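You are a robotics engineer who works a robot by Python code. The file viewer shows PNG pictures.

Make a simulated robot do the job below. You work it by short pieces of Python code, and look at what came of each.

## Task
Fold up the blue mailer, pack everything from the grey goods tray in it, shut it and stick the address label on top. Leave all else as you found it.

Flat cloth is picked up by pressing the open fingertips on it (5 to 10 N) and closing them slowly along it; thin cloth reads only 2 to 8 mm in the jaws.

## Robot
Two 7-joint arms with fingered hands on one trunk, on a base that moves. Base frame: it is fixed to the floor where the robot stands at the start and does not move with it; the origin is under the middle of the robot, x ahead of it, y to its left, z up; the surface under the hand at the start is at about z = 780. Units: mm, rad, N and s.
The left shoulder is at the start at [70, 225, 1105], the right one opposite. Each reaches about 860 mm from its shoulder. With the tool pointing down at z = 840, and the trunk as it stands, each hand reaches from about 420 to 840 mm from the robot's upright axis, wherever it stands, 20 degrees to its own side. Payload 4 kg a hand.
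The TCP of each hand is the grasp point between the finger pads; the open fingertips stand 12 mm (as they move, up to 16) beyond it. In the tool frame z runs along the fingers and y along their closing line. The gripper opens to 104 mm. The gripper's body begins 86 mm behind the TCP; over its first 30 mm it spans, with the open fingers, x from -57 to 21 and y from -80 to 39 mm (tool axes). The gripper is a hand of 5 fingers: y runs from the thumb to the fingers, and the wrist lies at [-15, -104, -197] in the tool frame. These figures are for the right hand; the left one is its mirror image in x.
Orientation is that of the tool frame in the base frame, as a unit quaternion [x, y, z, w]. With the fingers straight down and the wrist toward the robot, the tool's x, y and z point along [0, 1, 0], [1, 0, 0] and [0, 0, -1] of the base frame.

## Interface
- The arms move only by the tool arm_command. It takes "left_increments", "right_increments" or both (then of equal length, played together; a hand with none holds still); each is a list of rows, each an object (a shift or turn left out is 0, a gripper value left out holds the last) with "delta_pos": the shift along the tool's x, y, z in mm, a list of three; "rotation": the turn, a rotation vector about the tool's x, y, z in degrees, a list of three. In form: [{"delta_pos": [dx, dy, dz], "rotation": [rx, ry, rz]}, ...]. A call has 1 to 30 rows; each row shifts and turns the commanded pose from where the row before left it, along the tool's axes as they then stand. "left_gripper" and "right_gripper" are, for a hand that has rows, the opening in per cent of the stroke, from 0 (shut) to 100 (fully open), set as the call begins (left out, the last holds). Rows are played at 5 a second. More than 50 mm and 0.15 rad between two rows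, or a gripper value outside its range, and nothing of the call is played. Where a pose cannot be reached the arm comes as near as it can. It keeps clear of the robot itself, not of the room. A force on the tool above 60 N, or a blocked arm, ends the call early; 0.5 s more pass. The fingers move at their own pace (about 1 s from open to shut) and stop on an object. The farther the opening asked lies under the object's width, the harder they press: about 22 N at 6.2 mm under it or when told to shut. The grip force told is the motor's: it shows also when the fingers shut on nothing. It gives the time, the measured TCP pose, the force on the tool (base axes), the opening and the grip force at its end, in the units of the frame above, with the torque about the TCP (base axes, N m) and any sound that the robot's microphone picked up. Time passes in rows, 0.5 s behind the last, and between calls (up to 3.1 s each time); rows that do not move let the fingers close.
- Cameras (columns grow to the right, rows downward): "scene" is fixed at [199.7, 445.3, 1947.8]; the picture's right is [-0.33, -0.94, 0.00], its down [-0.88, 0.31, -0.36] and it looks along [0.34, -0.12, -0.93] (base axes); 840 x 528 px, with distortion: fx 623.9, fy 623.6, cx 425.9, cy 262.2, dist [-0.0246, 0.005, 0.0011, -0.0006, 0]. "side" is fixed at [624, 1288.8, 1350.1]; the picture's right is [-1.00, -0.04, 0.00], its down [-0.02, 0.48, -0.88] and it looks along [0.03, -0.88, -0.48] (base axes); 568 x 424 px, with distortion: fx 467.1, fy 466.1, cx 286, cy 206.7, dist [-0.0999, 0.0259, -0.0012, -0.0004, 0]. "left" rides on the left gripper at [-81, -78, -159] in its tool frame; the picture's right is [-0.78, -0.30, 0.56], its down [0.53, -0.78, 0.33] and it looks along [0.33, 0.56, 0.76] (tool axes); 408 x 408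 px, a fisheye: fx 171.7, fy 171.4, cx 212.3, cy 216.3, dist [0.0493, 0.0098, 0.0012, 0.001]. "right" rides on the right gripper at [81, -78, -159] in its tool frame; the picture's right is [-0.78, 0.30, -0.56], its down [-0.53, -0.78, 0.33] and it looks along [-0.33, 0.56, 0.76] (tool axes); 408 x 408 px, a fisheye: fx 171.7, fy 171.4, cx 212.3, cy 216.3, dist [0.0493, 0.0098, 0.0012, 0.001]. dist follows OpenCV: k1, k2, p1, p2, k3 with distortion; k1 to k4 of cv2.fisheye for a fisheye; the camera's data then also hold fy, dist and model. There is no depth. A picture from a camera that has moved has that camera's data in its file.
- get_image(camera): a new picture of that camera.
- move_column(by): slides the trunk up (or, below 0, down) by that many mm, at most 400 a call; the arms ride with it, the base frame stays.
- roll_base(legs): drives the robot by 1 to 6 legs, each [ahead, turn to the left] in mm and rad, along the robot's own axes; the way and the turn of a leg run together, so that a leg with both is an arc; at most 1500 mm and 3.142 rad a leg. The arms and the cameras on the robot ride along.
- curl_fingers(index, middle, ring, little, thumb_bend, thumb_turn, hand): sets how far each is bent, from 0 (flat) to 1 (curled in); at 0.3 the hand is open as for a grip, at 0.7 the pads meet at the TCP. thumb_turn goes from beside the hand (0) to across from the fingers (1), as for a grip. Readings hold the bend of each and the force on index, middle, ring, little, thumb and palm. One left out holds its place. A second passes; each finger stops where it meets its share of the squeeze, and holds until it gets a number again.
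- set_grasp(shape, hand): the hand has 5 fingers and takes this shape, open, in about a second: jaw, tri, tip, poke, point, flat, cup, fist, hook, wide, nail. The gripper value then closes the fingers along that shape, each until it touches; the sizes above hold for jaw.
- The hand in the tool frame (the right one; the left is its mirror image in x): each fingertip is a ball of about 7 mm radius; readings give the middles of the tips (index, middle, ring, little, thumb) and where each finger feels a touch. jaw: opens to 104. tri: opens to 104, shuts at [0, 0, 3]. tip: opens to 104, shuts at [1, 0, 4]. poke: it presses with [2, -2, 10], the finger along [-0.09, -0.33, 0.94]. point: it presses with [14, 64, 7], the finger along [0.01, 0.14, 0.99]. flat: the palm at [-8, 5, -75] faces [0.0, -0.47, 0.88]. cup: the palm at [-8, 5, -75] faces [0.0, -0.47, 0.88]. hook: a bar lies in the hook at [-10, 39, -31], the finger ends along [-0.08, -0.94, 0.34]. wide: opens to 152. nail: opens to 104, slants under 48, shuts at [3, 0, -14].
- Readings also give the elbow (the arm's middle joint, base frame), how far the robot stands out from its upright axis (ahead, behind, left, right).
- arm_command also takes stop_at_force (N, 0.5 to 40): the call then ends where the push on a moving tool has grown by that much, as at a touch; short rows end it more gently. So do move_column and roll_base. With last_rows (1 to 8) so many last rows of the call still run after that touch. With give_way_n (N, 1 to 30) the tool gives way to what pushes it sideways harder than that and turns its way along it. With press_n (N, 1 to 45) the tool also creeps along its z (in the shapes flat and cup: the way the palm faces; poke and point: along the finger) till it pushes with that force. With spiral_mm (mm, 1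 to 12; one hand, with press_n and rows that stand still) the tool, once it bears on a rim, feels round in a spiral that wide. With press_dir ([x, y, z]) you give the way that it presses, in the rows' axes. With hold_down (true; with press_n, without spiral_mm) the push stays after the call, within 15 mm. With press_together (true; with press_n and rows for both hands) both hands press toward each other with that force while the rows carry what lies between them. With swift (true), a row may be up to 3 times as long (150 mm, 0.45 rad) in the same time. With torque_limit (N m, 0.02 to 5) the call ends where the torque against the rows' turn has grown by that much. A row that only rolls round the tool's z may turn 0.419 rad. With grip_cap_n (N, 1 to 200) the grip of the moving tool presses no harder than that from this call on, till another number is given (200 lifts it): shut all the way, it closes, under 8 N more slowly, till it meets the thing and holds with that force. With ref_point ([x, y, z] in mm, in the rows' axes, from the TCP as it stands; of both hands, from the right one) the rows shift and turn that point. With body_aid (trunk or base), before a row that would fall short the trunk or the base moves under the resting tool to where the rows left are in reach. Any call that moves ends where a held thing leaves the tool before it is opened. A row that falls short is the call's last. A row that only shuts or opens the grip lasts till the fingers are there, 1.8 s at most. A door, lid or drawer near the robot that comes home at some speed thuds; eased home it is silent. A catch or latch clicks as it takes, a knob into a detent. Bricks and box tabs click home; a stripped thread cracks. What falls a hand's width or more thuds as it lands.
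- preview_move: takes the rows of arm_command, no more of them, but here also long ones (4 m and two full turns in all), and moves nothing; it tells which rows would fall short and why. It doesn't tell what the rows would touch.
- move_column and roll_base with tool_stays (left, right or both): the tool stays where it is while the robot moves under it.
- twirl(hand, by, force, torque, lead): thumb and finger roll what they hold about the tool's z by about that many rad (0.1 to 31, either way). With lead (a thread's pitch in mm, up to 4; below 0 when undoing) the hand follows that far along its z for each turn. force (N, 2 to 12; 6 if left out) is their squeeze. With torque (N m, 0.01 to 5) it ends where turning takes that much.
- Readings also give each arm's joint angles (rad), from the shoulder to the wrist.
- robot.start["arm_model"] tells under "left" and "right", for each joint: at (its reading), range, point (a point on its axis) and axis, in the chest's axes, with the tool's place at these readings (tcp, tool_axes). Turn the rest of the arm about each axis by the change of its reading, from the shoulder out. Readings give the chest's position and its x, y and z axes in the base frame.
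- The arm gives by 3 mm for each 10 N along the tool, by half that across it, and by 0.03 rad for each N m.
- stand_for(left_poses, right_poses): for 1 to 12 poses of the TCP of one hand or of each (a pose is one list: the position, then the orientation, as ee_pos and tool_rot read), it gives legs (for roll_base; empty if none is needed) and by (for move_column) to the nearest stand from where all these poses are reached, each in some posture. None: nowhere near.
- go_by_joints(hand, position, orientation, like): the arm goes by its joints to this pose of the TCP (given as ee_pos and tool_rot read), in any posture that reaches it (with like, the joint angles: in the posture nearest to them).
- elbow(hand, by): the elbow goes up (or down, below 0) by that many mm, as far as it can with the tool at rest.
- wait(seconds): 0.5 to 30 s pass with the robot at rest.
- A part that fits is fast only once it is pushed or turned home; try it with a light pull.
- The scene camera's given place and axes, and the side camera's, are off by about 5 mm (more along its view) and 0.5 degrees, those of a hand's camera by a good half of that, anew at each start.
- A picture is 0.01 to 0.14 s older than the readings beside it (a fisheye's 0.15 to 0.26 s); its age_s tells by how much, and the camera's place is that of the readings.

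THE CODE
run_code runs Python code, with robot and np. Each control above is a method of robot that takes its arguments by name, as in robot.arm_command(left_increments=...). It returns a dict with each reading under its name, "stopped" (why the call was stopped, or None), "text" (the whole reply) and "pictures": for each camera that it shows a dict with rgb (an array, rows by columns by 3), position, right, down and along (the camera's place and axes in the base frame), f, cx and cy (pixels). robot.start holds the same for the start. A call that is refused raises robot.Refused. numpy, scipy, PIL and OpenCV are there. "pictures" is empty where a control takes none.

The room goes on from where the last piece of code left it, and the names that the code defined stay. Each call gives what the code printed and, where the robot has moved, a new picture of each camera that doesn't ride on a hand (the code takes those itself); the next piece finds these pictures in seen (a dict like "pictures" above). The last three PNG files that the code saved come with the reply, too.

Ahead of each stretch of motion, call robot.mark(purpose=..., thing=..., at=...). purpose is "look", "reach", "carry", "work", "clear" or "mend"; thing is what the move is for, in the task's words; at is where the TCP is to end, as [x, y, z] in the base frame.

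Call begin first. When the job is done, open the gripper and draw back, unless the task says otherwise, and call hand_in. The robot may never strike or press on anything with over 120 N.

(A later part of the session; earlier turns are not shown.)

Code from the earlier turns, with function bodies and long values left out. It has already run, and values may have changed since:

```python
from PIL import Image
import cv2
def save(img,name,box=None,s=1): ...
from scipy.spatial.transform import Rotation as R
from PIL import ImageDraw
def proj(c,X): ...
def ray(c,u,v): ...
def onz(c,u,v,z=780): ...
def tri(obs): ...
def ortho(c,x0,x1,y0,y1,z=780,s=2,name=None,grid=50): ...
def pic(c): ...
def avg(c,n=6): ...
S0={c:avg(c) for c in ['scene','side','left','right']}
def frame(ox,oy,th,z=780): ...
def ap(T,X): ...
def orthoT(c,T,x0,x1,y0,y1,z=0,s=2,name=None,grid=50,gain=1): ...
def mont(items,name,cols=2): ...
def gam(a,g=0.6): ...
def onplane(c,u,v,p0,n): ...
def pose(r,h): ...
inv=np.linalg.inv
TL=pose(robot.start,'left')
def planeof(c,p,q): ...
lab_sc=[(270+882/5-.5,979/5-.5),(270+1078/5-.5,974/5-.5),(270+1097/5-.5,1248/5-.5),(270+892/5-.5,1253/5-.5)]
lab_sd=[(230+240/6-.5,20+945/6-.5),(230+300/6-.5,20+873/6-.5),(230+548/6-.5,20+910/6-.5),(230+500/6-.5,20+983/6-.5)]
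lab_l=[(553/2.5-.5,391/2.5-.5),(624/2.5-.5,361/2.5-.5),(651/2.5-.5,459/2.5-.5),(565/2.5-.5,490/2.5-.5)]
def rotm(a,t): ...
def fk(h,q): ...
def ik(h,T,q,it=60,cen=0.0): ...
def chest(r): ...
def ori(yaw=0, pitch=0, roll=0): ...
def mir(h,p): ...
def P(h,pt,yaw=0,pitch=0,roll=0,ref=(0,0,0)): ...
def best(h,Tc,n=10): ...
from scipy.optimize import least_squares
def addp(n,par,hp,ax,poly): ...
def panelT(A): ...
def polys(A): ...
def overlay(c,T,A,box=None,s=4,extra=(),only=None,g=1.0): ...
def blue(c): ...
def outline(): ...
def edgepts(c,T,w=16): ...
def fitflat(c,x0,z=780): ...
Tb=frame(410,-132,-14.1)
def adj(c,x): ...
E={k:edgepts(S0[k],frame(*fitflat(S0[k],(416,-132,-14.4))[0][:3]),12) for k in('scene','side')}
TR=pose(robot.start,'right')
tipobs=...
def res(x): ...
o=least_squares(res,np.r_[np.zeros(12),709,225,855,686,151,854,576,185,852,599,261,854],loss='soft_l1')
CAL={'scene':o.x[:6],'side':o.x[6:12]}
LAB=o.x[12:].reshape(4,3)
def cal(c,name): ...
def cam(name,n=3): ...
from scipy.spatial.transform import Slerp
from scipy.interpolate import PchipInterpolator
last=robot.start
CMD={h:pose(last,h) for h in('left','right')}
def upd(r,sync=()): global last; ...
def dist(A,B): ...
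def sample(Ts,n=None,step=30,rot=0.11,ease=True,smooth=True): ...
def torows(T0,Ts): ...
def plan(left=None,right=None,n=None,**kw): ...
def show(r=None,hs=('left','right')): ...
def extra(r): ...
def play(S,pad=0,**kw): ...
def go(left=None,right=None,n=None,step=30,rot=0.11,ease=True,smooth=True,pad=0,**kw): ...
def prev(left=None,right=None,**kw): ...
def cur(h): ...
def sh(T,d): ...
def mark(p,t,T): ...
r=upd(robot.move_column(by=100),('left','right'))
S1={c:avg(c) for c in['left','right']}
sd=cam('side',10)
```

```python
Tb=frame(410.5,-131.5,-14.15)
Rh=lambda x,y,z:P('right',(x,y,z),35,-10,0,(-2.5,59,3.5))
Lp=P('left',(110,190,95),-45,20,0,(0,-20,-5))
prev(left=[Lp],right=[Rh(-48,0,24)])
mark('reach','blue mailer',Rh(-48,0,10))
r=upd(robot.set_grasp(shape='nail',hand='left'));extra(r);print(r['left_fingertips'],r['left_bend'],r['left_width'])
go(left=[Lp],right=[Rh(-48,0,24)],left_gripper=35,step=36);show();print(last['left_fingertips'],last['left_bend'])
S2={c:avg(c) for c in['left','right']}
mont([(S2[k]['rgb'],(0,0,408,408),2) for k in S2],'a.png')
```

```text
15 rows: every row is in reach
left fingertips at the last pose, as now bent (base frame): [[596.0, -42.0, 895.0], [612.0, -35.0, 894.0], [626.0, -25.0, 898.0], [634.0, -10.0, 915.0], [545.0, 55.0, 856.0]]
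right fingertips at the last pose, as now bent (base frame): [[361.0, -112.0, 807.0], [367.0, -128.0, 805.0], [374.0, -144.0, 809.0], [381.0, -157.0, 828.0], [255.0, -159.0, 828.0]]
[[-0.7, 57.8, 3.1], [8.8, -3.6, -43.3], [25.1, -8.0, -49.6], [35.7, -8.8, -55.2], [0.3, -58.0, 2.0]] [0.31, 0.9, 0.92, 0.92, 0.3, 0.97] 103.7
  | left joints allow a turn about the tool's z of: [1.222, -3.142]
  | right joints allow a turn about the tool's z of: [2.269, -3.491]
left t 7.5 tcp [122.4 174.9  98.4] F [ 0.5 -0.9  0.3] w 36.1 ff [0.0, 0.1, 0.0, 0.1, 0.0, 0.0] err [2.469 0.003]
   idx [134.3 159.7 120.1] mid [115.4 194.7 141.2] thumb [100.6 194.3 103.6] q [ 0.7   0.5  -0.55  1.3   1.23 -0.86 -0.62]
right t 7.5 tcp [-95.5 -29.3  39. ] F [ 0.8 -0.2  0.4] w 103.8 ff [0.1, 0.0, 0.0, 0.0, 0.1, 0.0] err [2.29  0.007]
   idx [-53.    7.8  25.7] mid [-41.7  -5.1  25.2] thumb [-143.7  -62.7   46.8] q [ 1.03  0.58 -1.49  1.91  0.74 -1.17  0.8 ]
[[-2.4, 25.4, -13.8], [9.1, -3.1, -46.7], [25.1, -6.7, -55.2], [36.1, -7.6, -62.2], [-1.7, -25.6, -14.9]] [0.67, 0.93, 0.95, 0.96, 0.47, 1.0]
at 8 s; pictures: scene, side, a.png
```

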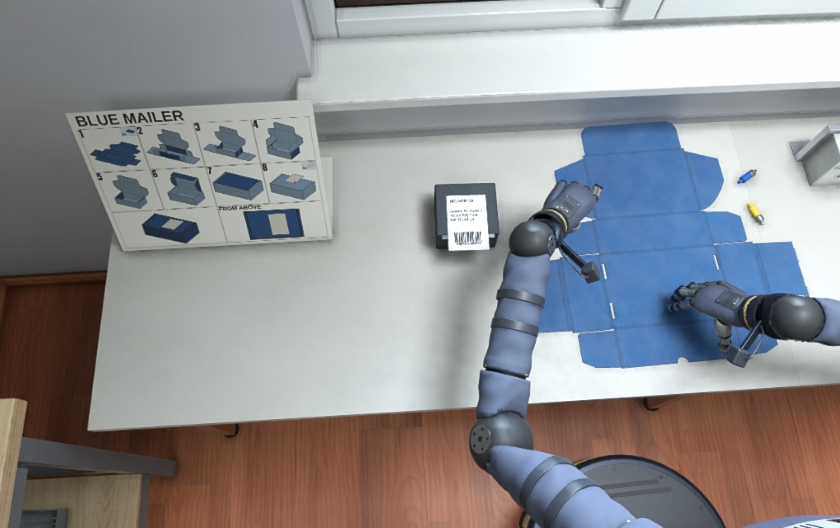

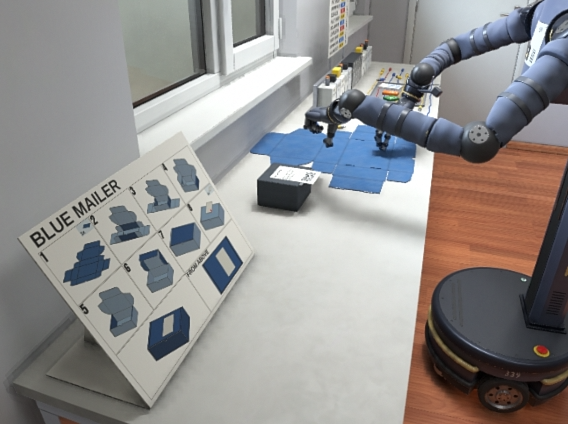

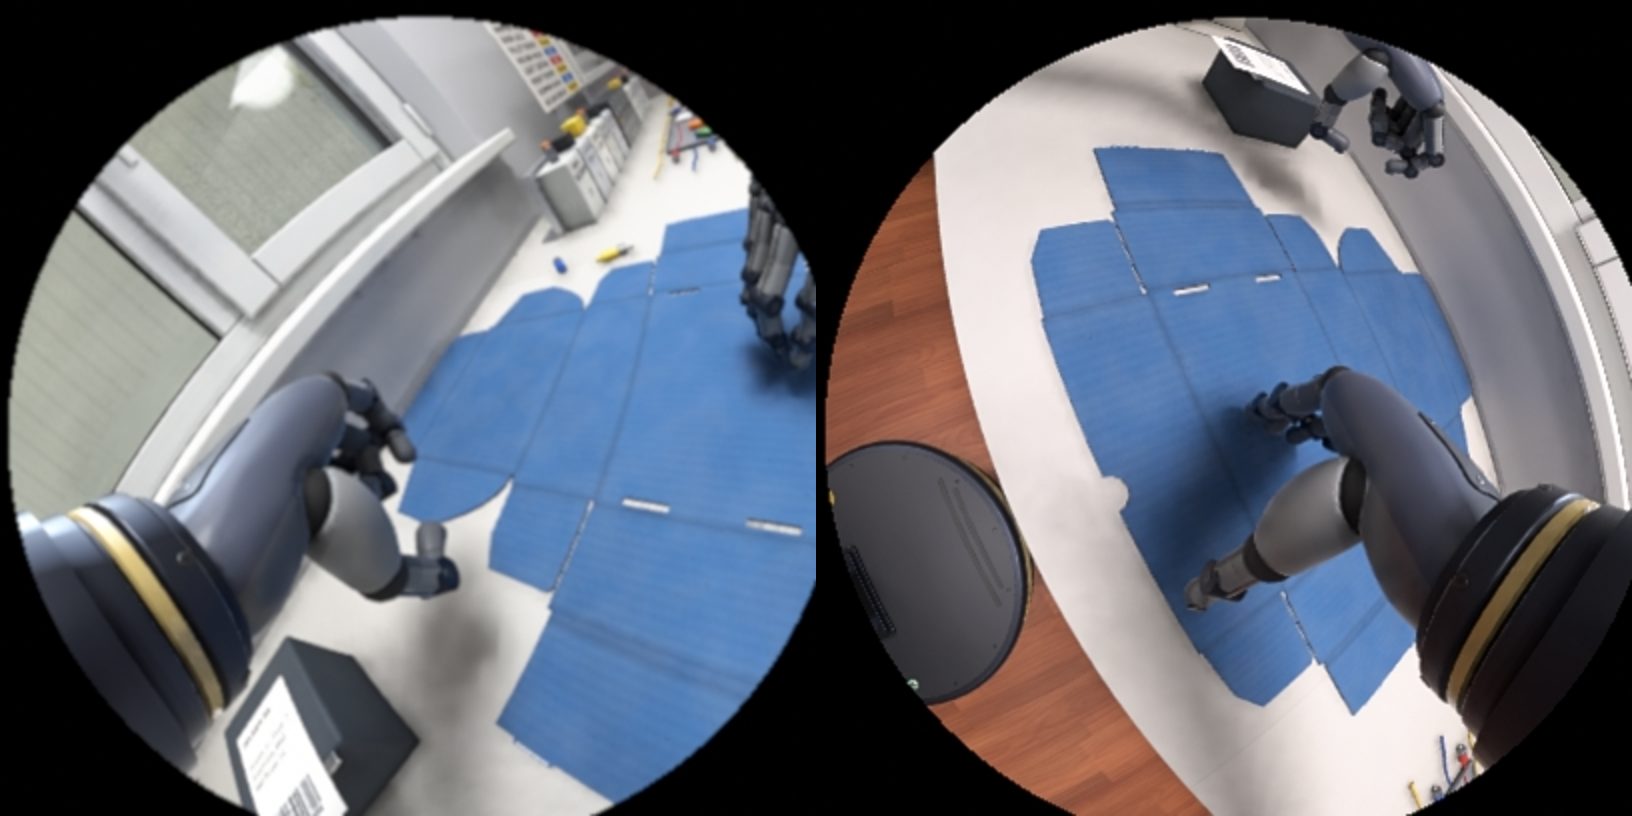

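```python
S2={c:avg(c,10) for c in['left','right']}
TLw=pose(last,'left');tp=ap(TLw,last['left_fingertips'])
def planeview(c,T,xt=0,y0=-110,y1=90,z0=-110,z1=30,s=5,g=.6):
    # view of the tool's y-z plane: y to the right, z down
    ys=y0+(np.arange(int((y1-y0)*s))+.5)/s;zs=z0+(np.arange(int((z1-z0)*s))+.5)/s
    Z,Y=np.meshgrid(zs,ys,indexing='ij');X=np.stack([np.full_like(Y,xt),Y,Z],-1)
    uv=proj(c,ap(T,X)).astype(np.float32);I=Image.fromarray(gam(cv2.remap(c['rgb'],uv[...,0],uv[...,1],cv2.INTER_CUBIC),g));D=ImageDraw.Draw(I)
    for y in range(int(np.ceil(y0/20)*20),y1,20):
        D.text(((y-y0)*s,0),str(y),fill='red')
        for z in range(int(np.ceil(z0/20)*20),z1,20):
            u=(y-y0)*s;v=(z-z0)*s;D.line([u-2,v,u+2,v],fill='red');D.line([u,v-2,u,v+2],fill='red');D.text((0,v),str(z),fill='red')
    return I
def cat(ims,name,cols=2):
    w=max(i.width for i in ims);h=max(i.height for i in ims);rows=-(-len(ims)//cols);M=Image.new('RGB',(w*cols,h*rows))
    for k,i in enumerate(ims):M.paste(i,((k%cols)*w,(k//cols)*h))
    M.save(name)
cat([planeview(S2['right'],TLw,-2,s=4),planeview(S2['left'],TLw,-2,s=4)],'a.png')
for k in S2: print(k,fitflat(S2[k],(410,-132,-14.1)))
```

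```text
left (array([ 409.135, -131.458,  -14.261,    1.006]), 51, np.float64(1.96))
right (array([ 411.311, -130.59 ,  -14.204,    1.01 ]), 77, np.float64(1.11))
at 8 s; pictures: a.png
```

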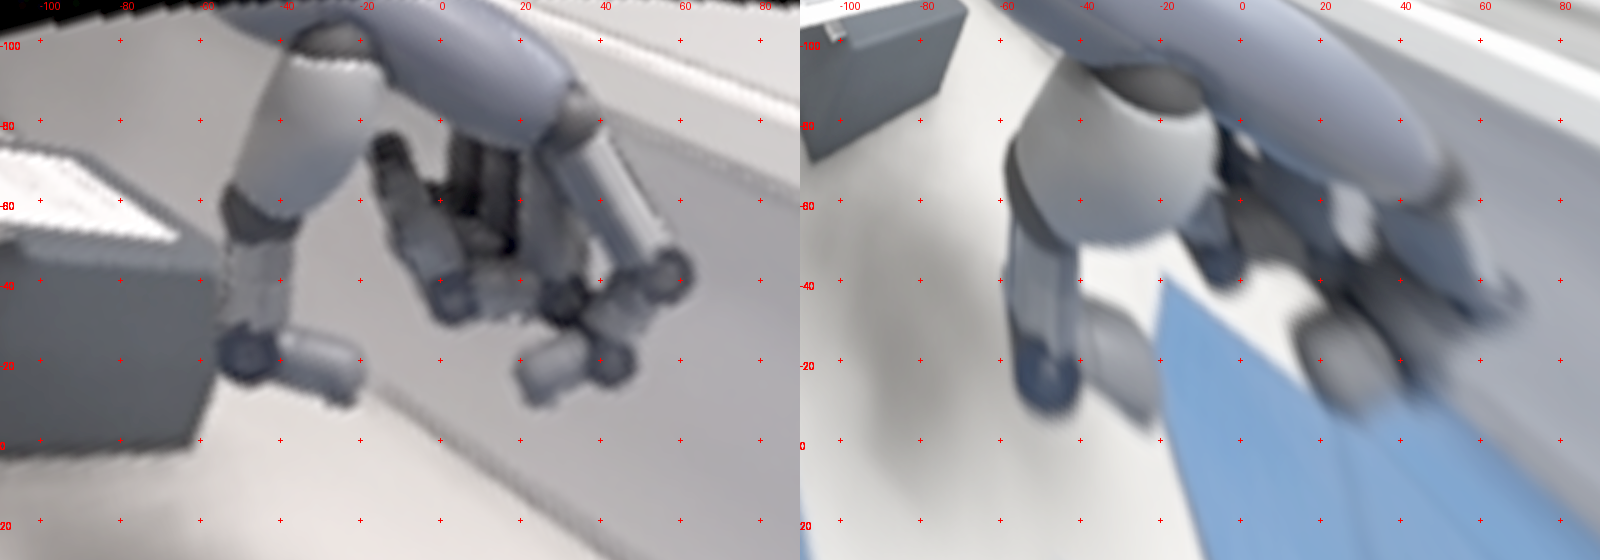

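```python
def dirT(h,d): return [float(v) for v in CMD[h][:3,:3].T@(Tb[:3,:3]@np.array(d,float))]
mark('work','blue mailer',Rh(-128,0,9))
r=go(right=[Rh(-48,0,2)],step=6,ease=False,stop_at_force=3);show(hs=['right'])
r=go(right=[sh(cur('right'),(-80,0,0))],n=12,press_n=8,press_dir=dirT('right',(0,0,-1)),hold_down=True);show(hs=['right']);print(r['right_fingertips'])
c=cam('scene');print(fitflat(c,(410.5-77.6,-131.5+19.6,-14.15)))
```

```text
| right_touch: [-, [-8.0, 61.2, 11.3], -, -, -]
  | right joints allow a turn about the tool's z of: [2.269, -3.316]
  | stopped in row 4 (right hand): the force on the tool changed by as much as was asked; the commanded pose now lies on the row's line, as far along as the tool got
STOPPED: stopped in row 4 (right hand): the force on the tool changed by as much as was asked; the commanded pose now lies on the row's line, as far along as the tool got
right t 9.0 tcp [-94.8 -30.2  24.9] F [-0.2  0.5  1.4] w 103.2 ff [0.0, 1.2, 0.1, 0.0, 0.1, 0.0] err [0. 0.]
   idx [-52.1   6.9  11.8] mid [-40.9  -6.   11.4] thumb [-143.1  -63.5   32.4] q [ 1.    0.58 -1.5   1.88  0.71 -1.14  0.79]
  | right_still pressing with: 8
  | right_touch: [-, [-8.1, 61.3, 11.9], -, -, -]
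  | right joints allow a turn about the tool's z of: [1.92, -3.84]
right t 11.8 tcp [-171.2  -29.5   23.9] F [ 2.9 -0.8 10.4] w 103.9 ff [0.0, 10.0, 0.0, 0.0, 0.1, 0.0] err [0. 0.]
   idx [-128.3    7.8   12.3] mid [-116.5   -6.5   11.9] thumb [-220.2  -63.7   30.8] q [ 0.89  0.63 -1.53  2.13  0.51 -1.25  0.96]
[[6.1, 57.6, 3.4], [-12.3, 59.1, 3.7], [-27.7, 58.8, 0.4], [-43.0, 57.1, -18.8], [0.0, -60.2, 1.6]]
(array([ 407.165, -131.8  ,  -14.388,    1.001]), 19, np.float64(1.96))
at 12 s; pictures: scene, side
```

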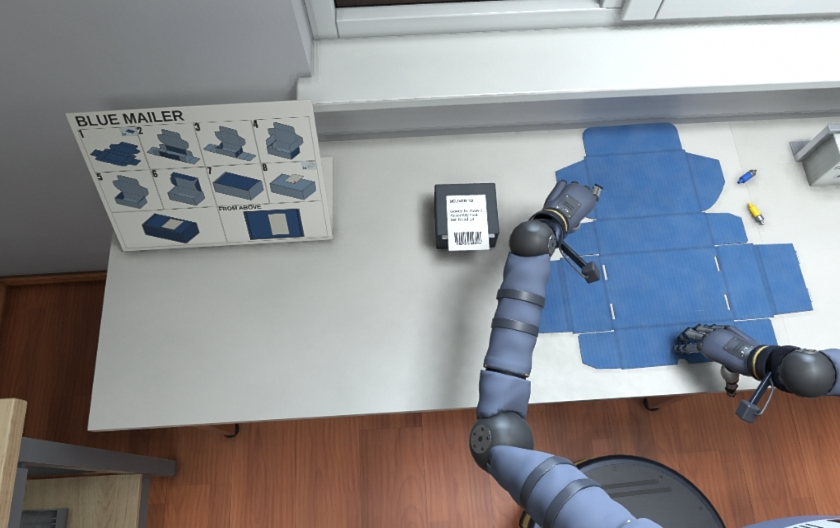

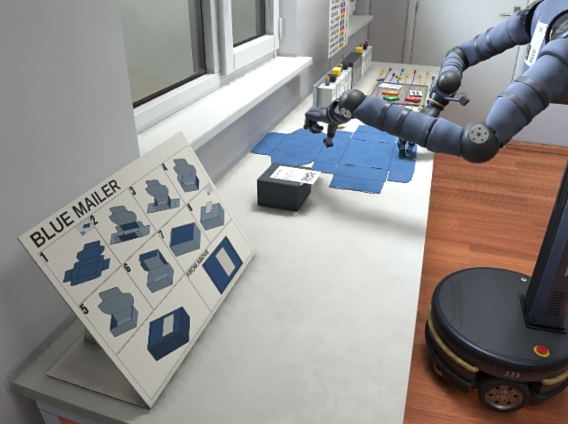

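```python
Tb=frame(407.3,-131.5,-14.35)
PT=(14,63,0)
Rp=lambda x,y,z,p=6:P('right',(x,y,z),35,p,0,PT)
mark('mend','blue mailer',Rp(-130,0,10))
go(right=[sh(cur('right'),(10,0,14)),Rp(-50,0,36)])
r=upd(robot.set_grasp(shape='point',hand='right'));print(r['right_fingertips'],r['right_bend']);show(hs=['right'])
print(ap(inv(Tb)@pose(r,'right'),r['right_fingertips']).round(1))
```

```text
| right joints allow a turn about the tool's z of: [1.396, -0.698]
[[12.7, 61.7, 1.9], [-11.0, -8.0, -51.8], [-24.9, -9.2, -58.5], [-37.2, -10.5, -62.8], [17.4, 32.6, -27.0]] [0.27, 0.96, 0.97, 0.97, 1.0, 0.61]
right t 14.6 tcp [-98.  -48.   22.4] F [-0.3  0.1  0.1] w 0.0 ff [0.1, 0.0, 0.0, 0.0, 0.0, 0.0] err [8.447 0.031]
   idx [-54.8  -2.2  25.1] mid [-101.2  -63.9   73.4] thumb [-82.9 -16.3  51.8] q [ 0.85  0.74 -1.46  2.03  0.38 -0.94  0.9 ]
[[ -54.8   -2.2   25.1]
 [-101.2  -63.9   73.4]
 [ -94.6  -76.2   80. ]
 [ -88.9  -87.2   84.2]
 [ -82.9  -16.3   51.8]]
at 15 s; pictures: scene, side
```

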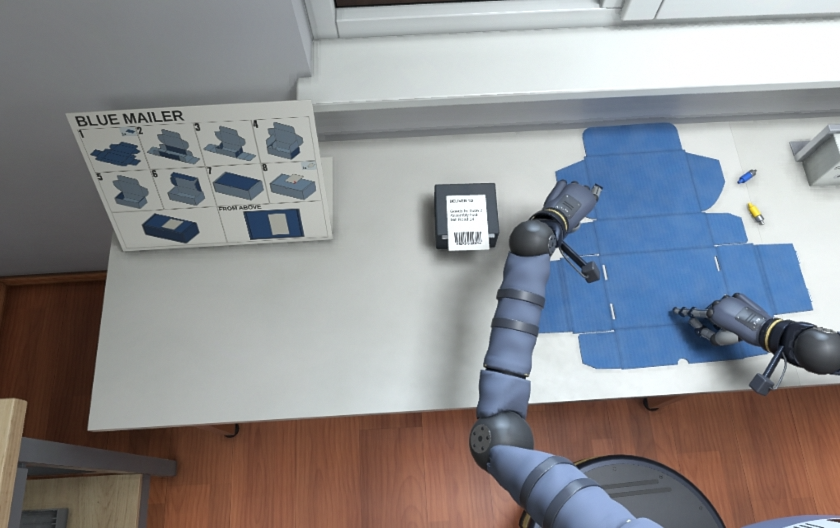

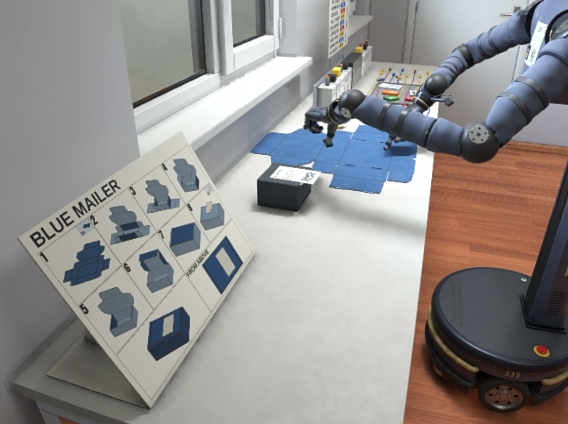

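```python
def camT(c):
    T=np.eye(4);T[:3,:3]=R.from_matrix(np.array([c['right'],c['down'],c['along']]).T).as_matrix();T[:3,3]=c['position'];return T
MNT={h:np.mean([inv(pose(robot.start,h))@camT(S0[h])],0) for h in('left','right')}
def now(h): return camT(pic(h))@inv(MNT[h])
def sync(*hs):
    for h in hs: CMD[h]=now(h)
for h in('left','right'):print(MNT[h][:3,3].round(1),dist(now(h),pose(last,h)),dist(now(h),CMD[h]))
TRw=now('right')
cat([planeview(avg('left',8),TRw,13,-60,100,-100,30,s=4),planeview(avg('right',8),TRw,13,-60,100,-100,30,s=4),planeview(cam('side',8),TRw,13,-60,100,-100,30,s=4),planeview(cam('scene',8),TRw,13,-60,100,-100,30,s=4)],'a.png')
```

```text
[ -81.4  -78.8 -159.1] (np.float64(2.5802307199980006), 0.0016187033101705173) (np.float64(3.437170582562421), 0.00687586955708519)
[  80.9  -79.4 -159.9] (np.float64(0.23950911143843517), 0.0021505034154329344) (np.float64(8.503922524456526), 0.02957044757352222)
at 15 s; pictures: a.png
```

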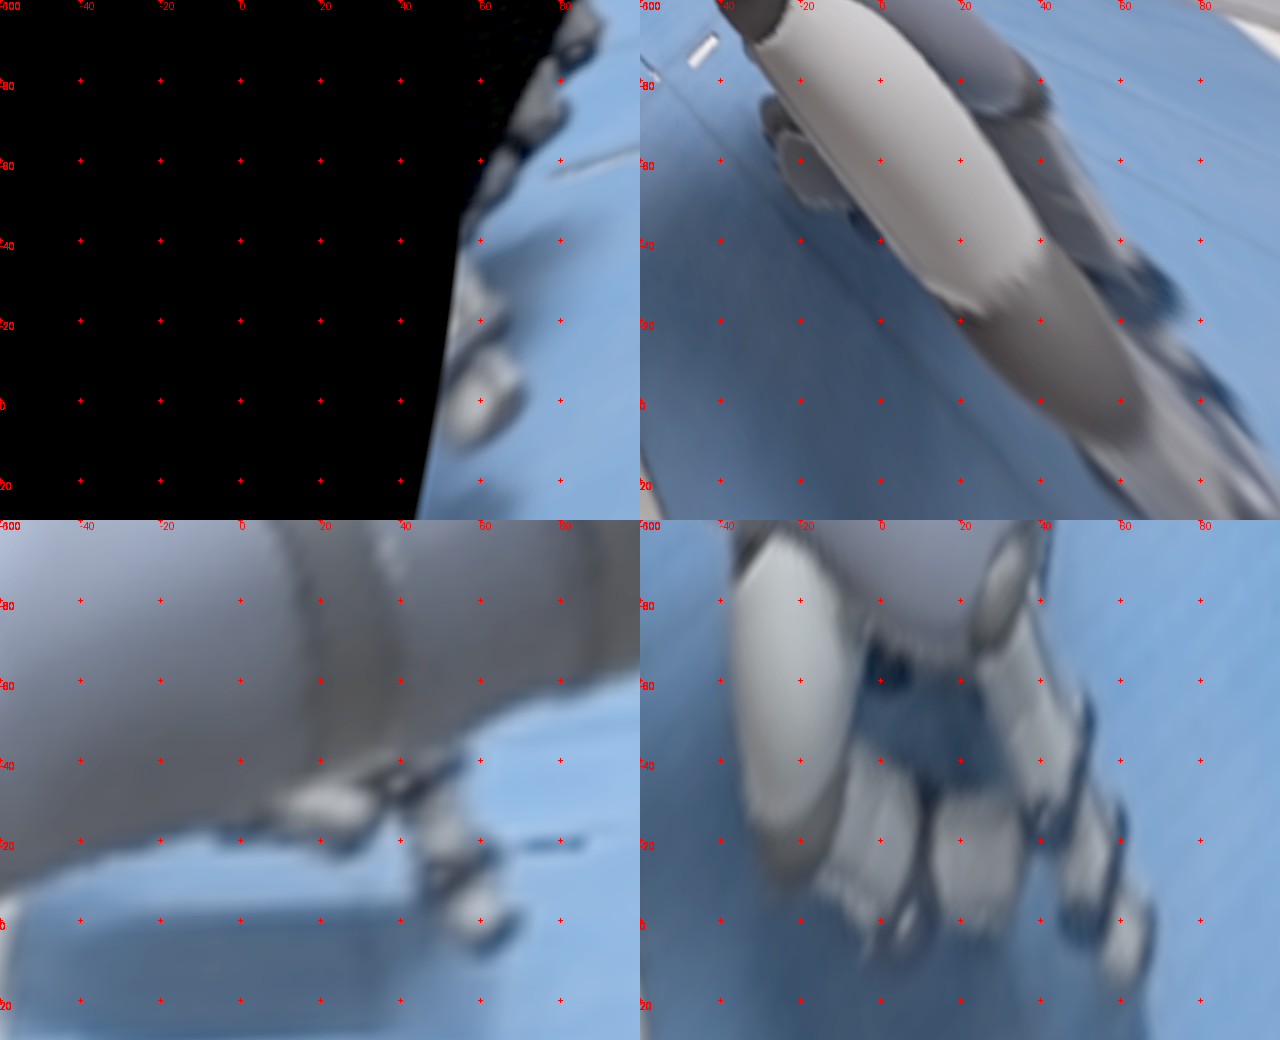

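```python
PT=(12.7,61.7,1.9)
sync('right')
mark('work','blue mailer',Rp(-130,0,10))
r=go(right=[Rp(-52,0,3)],step=6,ease=False,stop_at_force=3);show(hs=['right'])
r=go(right=[sh(cur('right'),(-79,0,0))],n=12,press_n=8,press_dir=dirT('right',(0,0,-1)),hold_down=True);show(hs=['right']);print(r['right_fingertips'])
c=cam('scene');print(fitflat(c,(407-74,-131.5+19,-14.35)))
```

```text
| right joints allow a turn about the tool's z of: [1.745, -0.698]
  | stopped in row 5 (right hand): the force on the tool changed by as much as was asked; the commanded pose now lies on the row's line, as far along as the tool got
STOPPED: stopped in row 5 (right hand): the force on the tool changed by as much as was asked; the commanded pose now lies on the row's line, as far along as the tool got
right t 16.2 tcp [-95.4 -46.3   4. ] F [-1.  -0.1 -0.3] w 95.9 ff [0.0, 0.0, 0.1, 0.0, 0.0, 0.0] err [0. 0.]
   idx [-53.    0.6  10.6] mid [-100.5  -62.1   60.3] thumb [-82.9 -15.6  33.6] q [ 0.81  0.74 -1.48  1.99  0.3  -0.88  0.94]
  | right_still pressing with: 8
  | right_touch: [[13.4, 63.1, 4.2], -, -, -, -]
  | right joints allow a turn about the tool's z of: [1.745, -1.047]
right t 19.0 tcp [-172.   -44.2   -0.4] F [4.2 0.  8.5] w 0.0 ff [8.7, 0.1, 0.0, 0.0, 0.0, 0.0] err [0. 0.]
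   idx [-128.2    3.3    7.3] mid [-178.1  -60.6   55.6] thumb [-159.7  -14.    29.7] q [ 0.63  0.79 -1.48  2.18  0.06 -0.98  1.04]
[[14.2, 63.5, 0.2], [-9.6, -7.3, -57.4], [-24.8, -10.8, -63.6], [-37.8, -10.4, -66.9], [18.1, 30.8, -26.4]]
(array([ 333.508, -113.483,  -14.359,    1.001]), 23, np.float64(2.27))
at 19 s; pictures: scene, side
```

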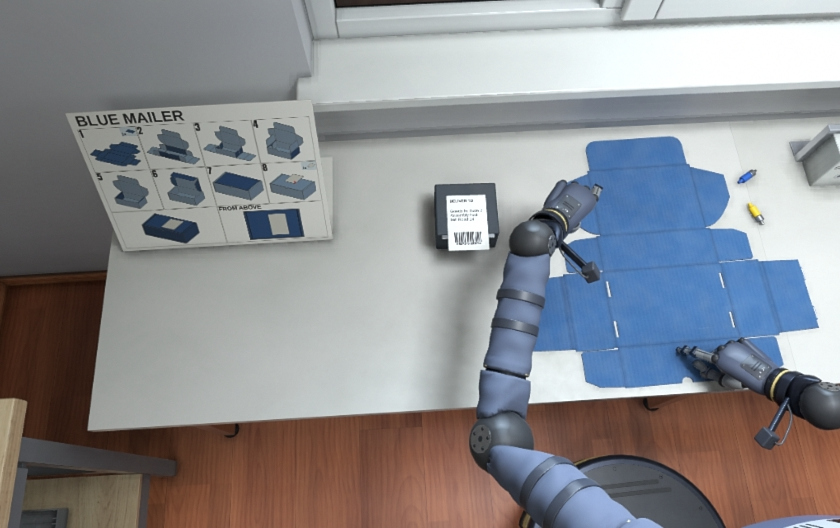

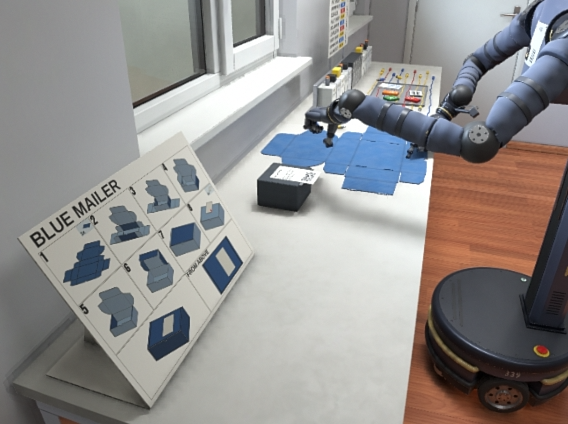

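```python
c=cam('scene',6);cl=avg('left');cr=avg('right')
for dx in(30,40,50):
    print(dx,fitflat(c,(407-dx*.97,-131.5+dx*.25,-14.35)))
x=fitflat(c,(407-39,-131.5+10,-14.35))[0]
for k in(cl,cr):print(fitflat(k,x[:3]))
Tb=frame(*x[:3])
cat([overlay(c,Tb,{},(500,110,840,420),2.6),overlay(cl,Tb,{},None,2)],'a.png');show()
```

```text
30 (array([ 373.008, -123.354,  -14.479,    1.   ]), 74, np.float64(1.14))
40 (array([ 373.007, -123.358,  -14.479,    1.   ]), 74, np.float64(1.14))
50 (array([ 372.971, -123.422,  -14.472,    1.   ]), 73, np.float64(0.38))
(array([ 372.942, -123.175,  -14.567,    1.004]), 48, np.float64(1.51))
(array([ 377.535, -121.565,  -14.51 ,    1.024]), 63, np.float64(1.85))
left t 19.0 tcp [160.2 177.1  98.8] F [-0.1 -0.1  1. ] w 36.1 ff [0.0, 0.0, 0.1, 0.0, 0.1, 0.0] err [2.396 0.005]
   idx [172.2 162.  120.4] mid [153.1 196.8 141.6] thumb [138.2 196.3 104.1] q [ 0.7   0.5  -0.56  1.3   1.23 -0.86 -0.62]
right t 19.0 tcp [-136.7  -43.9   -0.4] F [4.2 0.1 8.5] w 0.0 ff [8.7, 0.1, 0.0, 0.0, 0.0, 0.0] err [0. 0.]
   idx [-93.    3.7   7.3] mid [-142.7  -60.3   55.6] thumb [-124.5  -13.6   29.7] q [ 0.63  0.79 -1.48  2.18  0.06 -0.98  1.04]
at 19 s; pictures: a.png
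```

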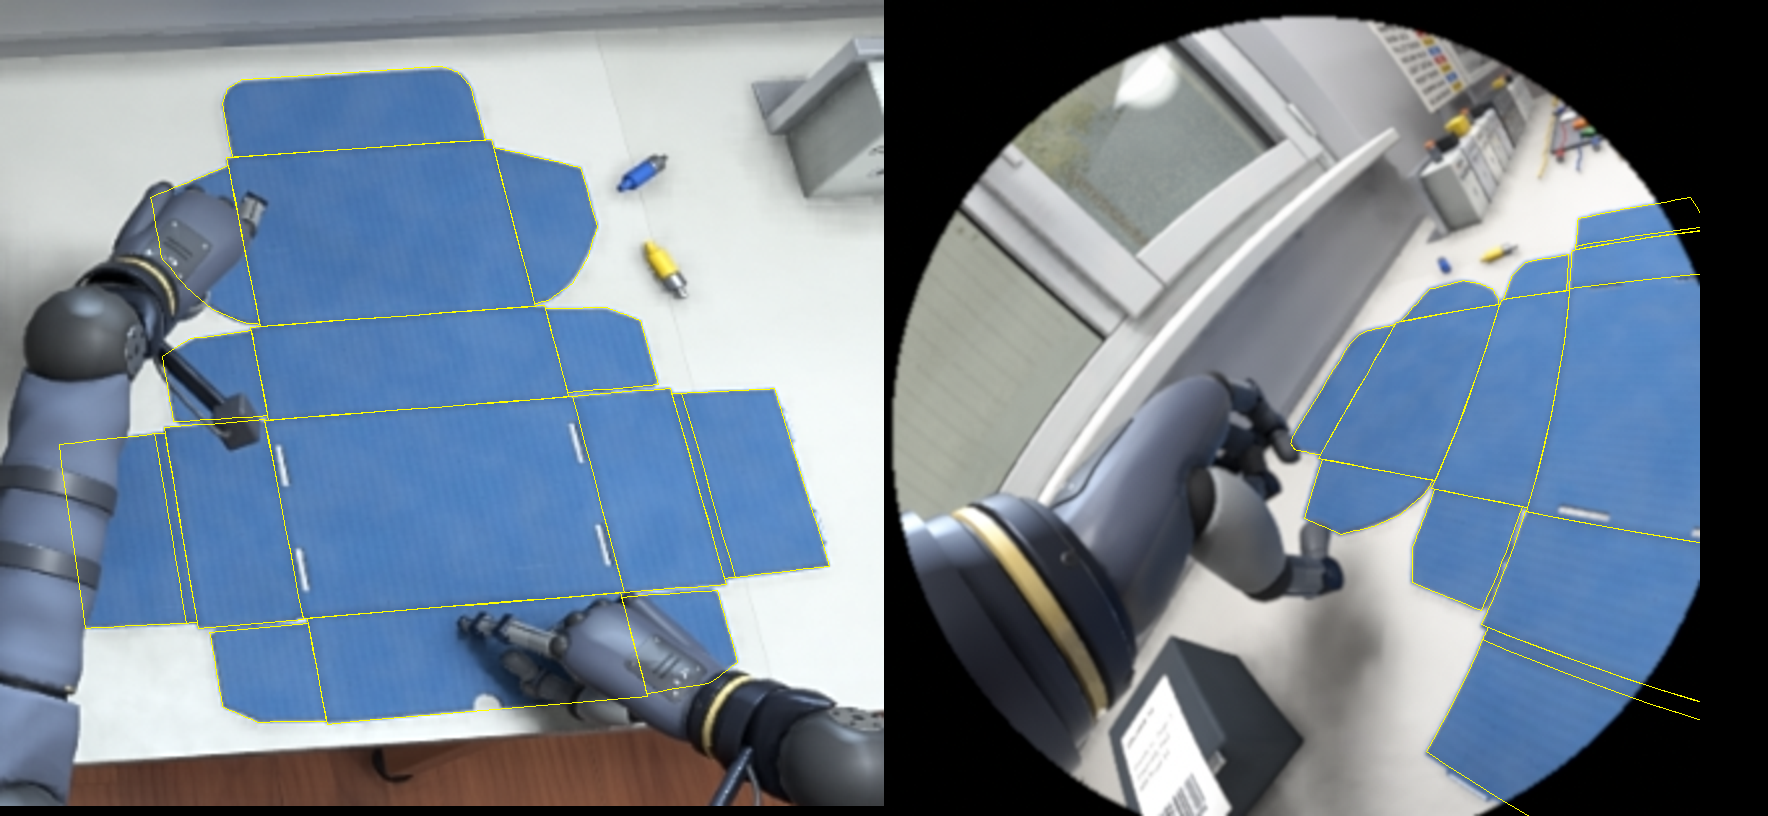

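```python
def unload(h):
    # commanded pose of a hand under load: measured pose plus what the arm gives
    T=now(h);F=np.array(last[h+'_ft_force']);M=np.array(last[h+'_wrist_torque']);z=T[:3,2]
    T[:3,3]-=0.15*F+0.15*(F@z)*z;T[:3,:3]=R.from_rotvec(-0.03*M).as_matrix()@T[:3,:3];CMD[h]=T
_extra=extra
def extra(r):
    std=[k for k in robot.start if k not in('text','pictures','arm_model','stopped')]
    for l in r['text'].split('\n'):
        if not any(l.startswith(k+':') for k in std) and 'joints allow' not in l and not l.startswith('stopped in'):print('  |',l[:300])
NT=(1.7,-25.6,-14.9)   # thumb ball in the nail shape at 35 %, right-hand axes
unload('right');print(dist(CMD['right'],now('right')))
mark('reach','blue mailer',Rp(0,0,10))
go(right=[sh(cur('right'),(0,0,14)),Rp(-45,0,26)]);show(hs=['right'])
r=upd(robot.roll_base(legs=[[45,0]]),('left','right'));extra(r);sync('left','right');show()
Ln=lambda x,y,z,yaw=-49.5,p=5:P('left',(x,y,z),yaw,p,0,NT)
prev(left=[Ln(175,170,20),Ln(175,170,8),Ln(199,142,12)])
```

```text
(np.float64(2.5206803181973676), 0.01702615634839528)
right t 20.1 tcp [-90.1 -45.7  17.9] F [-0.1  0.1 -0.1] w 95.9 ff [0.1, 0.0, 0.0, 0.1, 0.1, 0.0] err [4.062 0.016]
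   idx [-47.4   0.8  23.1] mid [-94.8 -60.6  74.4] thumb [-77.3 -14.6  46.9] q [ 0.75  0.76 -1.44  2.1   0.27 -0.98  0.93]
left t 21.6 tcp [204.4 176.7  98.3] F [-0.3 -0.1  1. ] w 36.1 ff [0.0, 0.1, 0.0, 0.0, 0.0, 0.0] err [2.146 0.003]
   idx [216.3 161.6 120. ] mid [197.2 196.4 141.1] thumb [182.4 195.9 103.5] q [ 0.7   0.5  -0.56  1.3   1.23 -0.86 -0.62]
right t 21.6 tcp [-45.8 -45.8  18.8] F [-0.2  0.1  0.4] w 95.9 ff [0.1, 0.0, 0.0, 0.0, 0.1, 0.0] err [1.566 0.002]
   idx [-3.1  0.7 24.3] mid [-50.7 -60.9  75.3] thumb [-33.1 -14.8  47.9] q [ 0.75  0.76 -1.44  2.11  0.27 -0.98  0.94]
6 rows: every row is in reach
left fingertips at the last pose, as now bent (base frame): [[623.0, -83.0, 795.0], [620.0, -50.0, 825.0], [632.0, -39.0, 833.0], [641.0, -33.0, 839.0], [601.0, -37.0, 791.0]]
at 22 s; pictures: scene, side
```

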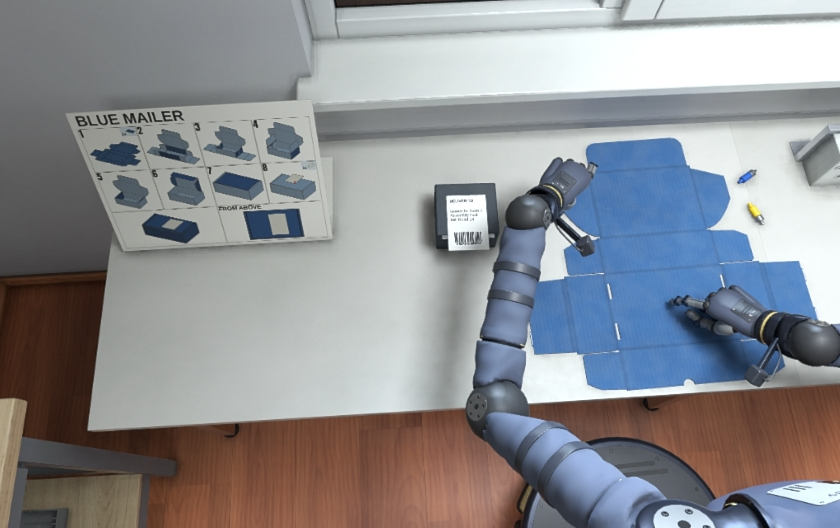

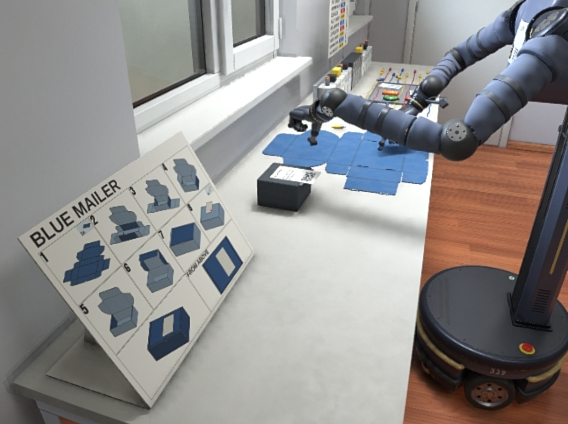

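```python
MCP=np.array([[9,33,-80],[-10,35,-79],[-27,31,-79],[-42,23,-80.]]);LNK=np.array([[45,27,19],[46,27,19],[44,26,19],[38,21,17.]])
def chain(b,tip,L,sg,k=0.75):
    d=tip-b;D=np.linalg.norm(d[1:]);fs=np.linspace(0,2.0,201)
    a=np.stack([0*fs,fs,fs*(1+k)],1);ex=(L*np.cos(a)).sum(1);ey=(L*np.sin(a)).sum(1);i=np.argmin(np.abs(np.hypot(ex,ey)-D))
    a0=np.arctan2(d[1],d[2])+sg*np.arctan2(ey[i],ex[i]);an=a0-sg*a[i];pts=[b]
    for l,t,fr in zip(L,an,np.cumsum(L)/L.sum()):
        p=pts[-1]+[0,l*np.sin(t),l*np.cos(t)];p[0]=b[0]+d[0]*fr;pts.append(p)
    pts[-1]=tip;return pts
def spheres(h,tips,nailthumb=False):
    tips=mir(h,tips);S=[]
    def cap(n,a,b,r0,r1=None,k=4):
        for t in np.linspace(0,1,k):S.append((n,np.array(a)*(1-t)+np.array(b)*t,r0+((r1 or r0)-r0)*t))
    for i,n in enumerate(['idx','mid','ring','lit']):
        p=chain(MCP[i],tips[i],LNK[i],1);cap(n+'1',p[0],p[1],9.5,8.5,6);cap(n+'2',p[1],p[2],8);cap(n+'3',p[2],p[3],7.5,7)
        cap('palm',MCP[i]+[0,-4,-8],[-15+(MCP[i][0]+15)*.55,-45,-122],14,22,6)
    b=np.array([3,-28,-100.])
    p=[b,np.array([2,-45,-57.]),np.array([2,-48,-21.]),tips[4]] if nailthumb else chain(b,tips[4],np.array([46,36,23.]),-1,1.0)
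    cap('th1',p[0],p[1],17,12,5);cap('th2',p[1],p[2],9.5,9,5);cap('th3',p[2],p[3],8,7)
    cap('wrist',[-15,-58,-135],[-15,-104,-197],40,48,4)
    cap('cam',[20,-72,-155],[81,-80,-162],8,8,6);S.append(('cam',np.array([86,-86,-170.]),26))
    return [s[0] for s in S],mir(h,[s[1] for s in S]),np.array([s[2] for s in S])
def pdist(X,pl):
    n=np.cross(pl[1]-pl[0],pl[-1]-pl[0]);n/=np.linalg.norm(n);hh=(X-pl[0])@n;Q=X-np.outer(hh,n);e=np.roll(pl,-1,0)-pl
    ins=np.all([np.cross(e[i],Q-pl[i])@n>=0 for i in range(len(pl))],0)
    de=np.min([np.linalg.norm(X-(pl[i]+np.clip((X-pl[i])@e[i]/(e[i]@e[i]),0,1)[:,None]*e[i]),axis=1) for i in range(len(pl))],0)
    return np.where(ins,np.abs(hh),de)
def clr(sp,T,A,lim=6,skip=()):
    n,X,r=sp;X=ap(T,X);out={}
    items=[(k,pdist(X,pl)-r-1.4) for k,pl in polys(A).items()]+[('table',X[:,2]-r)]
    for k,d in items:
        for i in np.where(d<lim)[0]:
            if n[i] in skip:continue
            key=n[i]+'/'+k;out[key]=min(out.get(key,99),round(float(d[i]),1))
    return out
def hclr(spa,Ta,spb,Tb_):
    d=np.linalg.norm(ap(Ta,spa[1])[:,None]-ap(Tb_,spb[1])[None],axis=2)-spa[2][:,None]-spb[2][None];i,j=np.unravel_index(d.argmin(),d.shape);return round(float(d.min())),spa[0][i],spb[0][j]
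def draw(items,A,name='a.png',views=((0,1),(0,2),(1,2)),lim=((-260,340),(-340,340),(-30,370)),s=1.0):
    ims=[]
    for a,b in views:
        if (a,b)==(0,1):f=lambda X:np.stack([(lim[1][1]-X[...,1])*s,(lim[0][1]-X[...,0])*s],-1);W,H=lim[1][1]-lim[1][0],lim[0][1]-lim[0][0]
        else:f=lambda X:np.stack([(lim[a][1]-X[...,a])*s,(lim[2][1]-X[...,2])*s],-1);W,H=lim[a][1]-lim[a][0],lim[2][1]-lim[2][0]
        I=Image.new('RGB',(int(W*s),int(H*s)),'white');D=ImageDraw.Draw(I)
        for sp,T in items:
            for n,(u,v),r in zip(sp[0],f(ap(T,sp[1])),sp[2]*s):D.ellipse([u-r,v-r,u+r,v+r],outline='red' if n[:2]=='th' else 'green' if n[:3]=='idx' else 'orange' if n=='cam' else 'gray')
        for pl in polys(A).values():D.line([tuple(x) for x in f(np.vstack([pl,pl[:1]]))],fill='blue')
        ims.append(I)
    cat(ims,name,3)
tipsN=np.array(last['left_fingertips']);tipsN[0]=[-6,-3,-47]
spN=spheres('left',tipsN,True);spP=spheres('right',last['right_fingertips'])
def rotB(th):
    return panelT({'B':th})['B']
for th,k,yaw,p in[(0,0,-49.5,5),(10,.5,-52,15),(20,.5,-58,25),(35,.5,-65,30),(50,.5,-70,35),(65,.5,-75,40),(80,.5,-80,45)]:
    pt=ap(rotB(th),[198,143,-8]) if th else [198,143,8]
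    T=P('left',(0,0,0),yaw,p,0,NT);T=np.vstack([np.c_[rotB(th*k)[:3,:3]@T[:3,:],].reshape(3,4),[0,0,0,1]]);T=sh(T,pt)
    print(th,clr(spN,T,{'B':th}),hclr(spN,T,spP,Rp(0,0,9)),ap(T,mir('left',[-15,-104,-197])).round())
```

```text
0 {'th2/wL': 1.2, 'th3/wL': -1.8, 'th2/table': 3.1, 'th3/table': 1.0} (167, 'cam', 'idx1') [150. 225. 183.]
10 {'idx2/wL': 4.5, 'idx3/wL': 5.0, 'mid2/wL': 2.5, 'mid3/wL': 3.0, 'th2/wL': -4.6, 'th3/wL': -0.6, 'th2/table': 2.9, 'th3/table': 3.9} (166, 'cam', 'idx1') [122. 250. 163.]
20 {'mid2/wL': 5.1, 'mid3/wL': 5.6, 'th2/wL': -3.3, 'th3/wL': 1.0} (186, 'cam', 'idx1') [108. 277. 153.]
35 {'mid2/wL': 4.2, 'mid3/wL': 4.7, 'ring2/wL': 3.1, 'ring3/wL': 3.6, 'lit2/wL': 6.0, 'th2/wL': -3.2, 'th3/wL': 1.0} (202, 'idx1', 'idx1') [ 96. 294. 160.]
50 {'mid2/wL': 2.9, 'mid3/wL': 3.4, 'ring2/wL': -0.9, 'ring3/wL': -0.4, 'lit1/wL': 4.4, 'lit2/wL': -0.1, 'lit3/wL': 0.4, 'th2/wL': -2.3, 'th3/wL': 1.0} (187, 'idx1', 'idx1') [ 80. 307. 164.]
65 {'mid2/wL': 1.3, 'mid3/wL': 1.8, 'ring1/wL': 3.7, 'ring2/wL': -5.3, 'ring3/wL': -4.8, 'lit1/wL': -1.6, 'lit2/wL': -6.9, 'lit3/wL': -6.4, 'th2/wL': -1.6, 'th3/wL': 1.0} (172, 'idx1', 'idx1') [ 64. 318. 166.]
80 {'mid2/wL': -0.9, 'mid3/wL': -0.4, 'ring1/wL': -0.5, 'ring2/wL': -8.5, 'ring3/wL': -8.0, 'lit1/wL': -8.2, 'lit2/wL': -8.9, 'lit3/wL': -7.3, 'th1/wL': 4.0, 'th2/wL': -0.7, 'th3/wL': 1.0} (158, 'idx1', 'idx1') [ 49. 327. 165.]
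at 22 s; pictures: none, as the robot has not moved
```

```python
mark('reach','blue mailer',Ln(175,170,8))
r=upd(robot.curl_fingers(index=0.92,hand='left'));print(r['left_fingertips'],r['left_shape'],r['left_bend'])
sync('left','right')
go(left=[Ln(174,171,20)],right=[Rp(0,0,14)],step=25)
r=go(right=[cur('right')],n=4,press_n=12,press_dir=dirT('right',(0,0,-1)),hold_down=True);show(hs=['right'])
r=go(left=[Ln(174,171,2)],step=4,ease=False,stop_at_force=2.5);show();print(r['left_fingertips'])
cl=avg('left');cr=avg('right')
cat([overlay(cl,Tb,{},(140,170,300,330),5,g=.7),planeview(cr,now('left'),-2,s=4)],'a.png')
```

```text
[[-5.8, -1.1, -26.5], [9.1, -3.1, -46.7], [25.1, -6.7, -55.2], [36.1, -7.6, -62.2], [-1.7, -25.6, -14.9]] fingers [0.82, 0.93, 0.95, 0.96, 0.47, 1.0]
  | left_mean force: [0.11, -0.27, 0.24]
  | right_mean force: [-0.93, -1.08, 4.06]
  | right_still pressing with: 12
  | right_touch: [[14.2, 64.0, 4.3], -, -, -, -]
right t 25.2 tcp [-43.5 -46.   -0.2] F [-2.7 -3.   9. ] w 0.1 ff [9.0, 0.0, 0.0, 0.0, 0.1, 0.0] err [0. 0.]
   idx [-0.1  2.1  7.7] mid [-49.6 -62.2  55.8] thumb [-31.4 -15.6  29.9] q [ 0.7   0.75 -1.43  2.06  0.19 -0.91  0.95]
  | left_touch: [-, -, -, -, [0.4, -27.9, -7.2]]
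  | right_still pressing with: 12
  | right_touch: [[13.9, 63.0, 4.0], -, -, -, -]
STOPPED: stopped in row 5 (left hand): the force on the tool changed by as much as was asked; the commanded pose now lies on the row's line, as far along as the tool got
left t 26.8 tcp [191.7 148.7  -4.1] F [-0.1 -0.   0.5] w 15.2 ff [0.0, 0.0, 0.0, 0.0, 0.8, 0.0] err [0. 0.]
   idx [175.6 161.1  37.1] mid [193.9 160.4  42.1] thumb [172.9 168.    8.3] q [ 0.78  0.34 -0.7   1.    1.14 -0.92 -0.71]
right t 26.8 tcp [-43.  -45.8  -0.6] F [-1.5 -3.6 11.4] w 0.1 ff [11.4, 0.1, 0.0, 0.1, 0.0, 0.0] err [0.648 0.009]
   idx [-0.5  1.   8.4] mid [-49.5 -62.4  55.3] thumb [-31.2 -15.5  29.7] q [ 0.69  0.76 -1.43  2.05  0.18 -0.9   0.96]
[[-4.3, -16.0, -42.9], [9.1, -3.1, -46.7], [25.1, -6.7, -55.2], [36.1, -7.6, -62.2], [-1.7, -25.6, -14.9]]
at 27 s; pictures: scene, side, a.png
```

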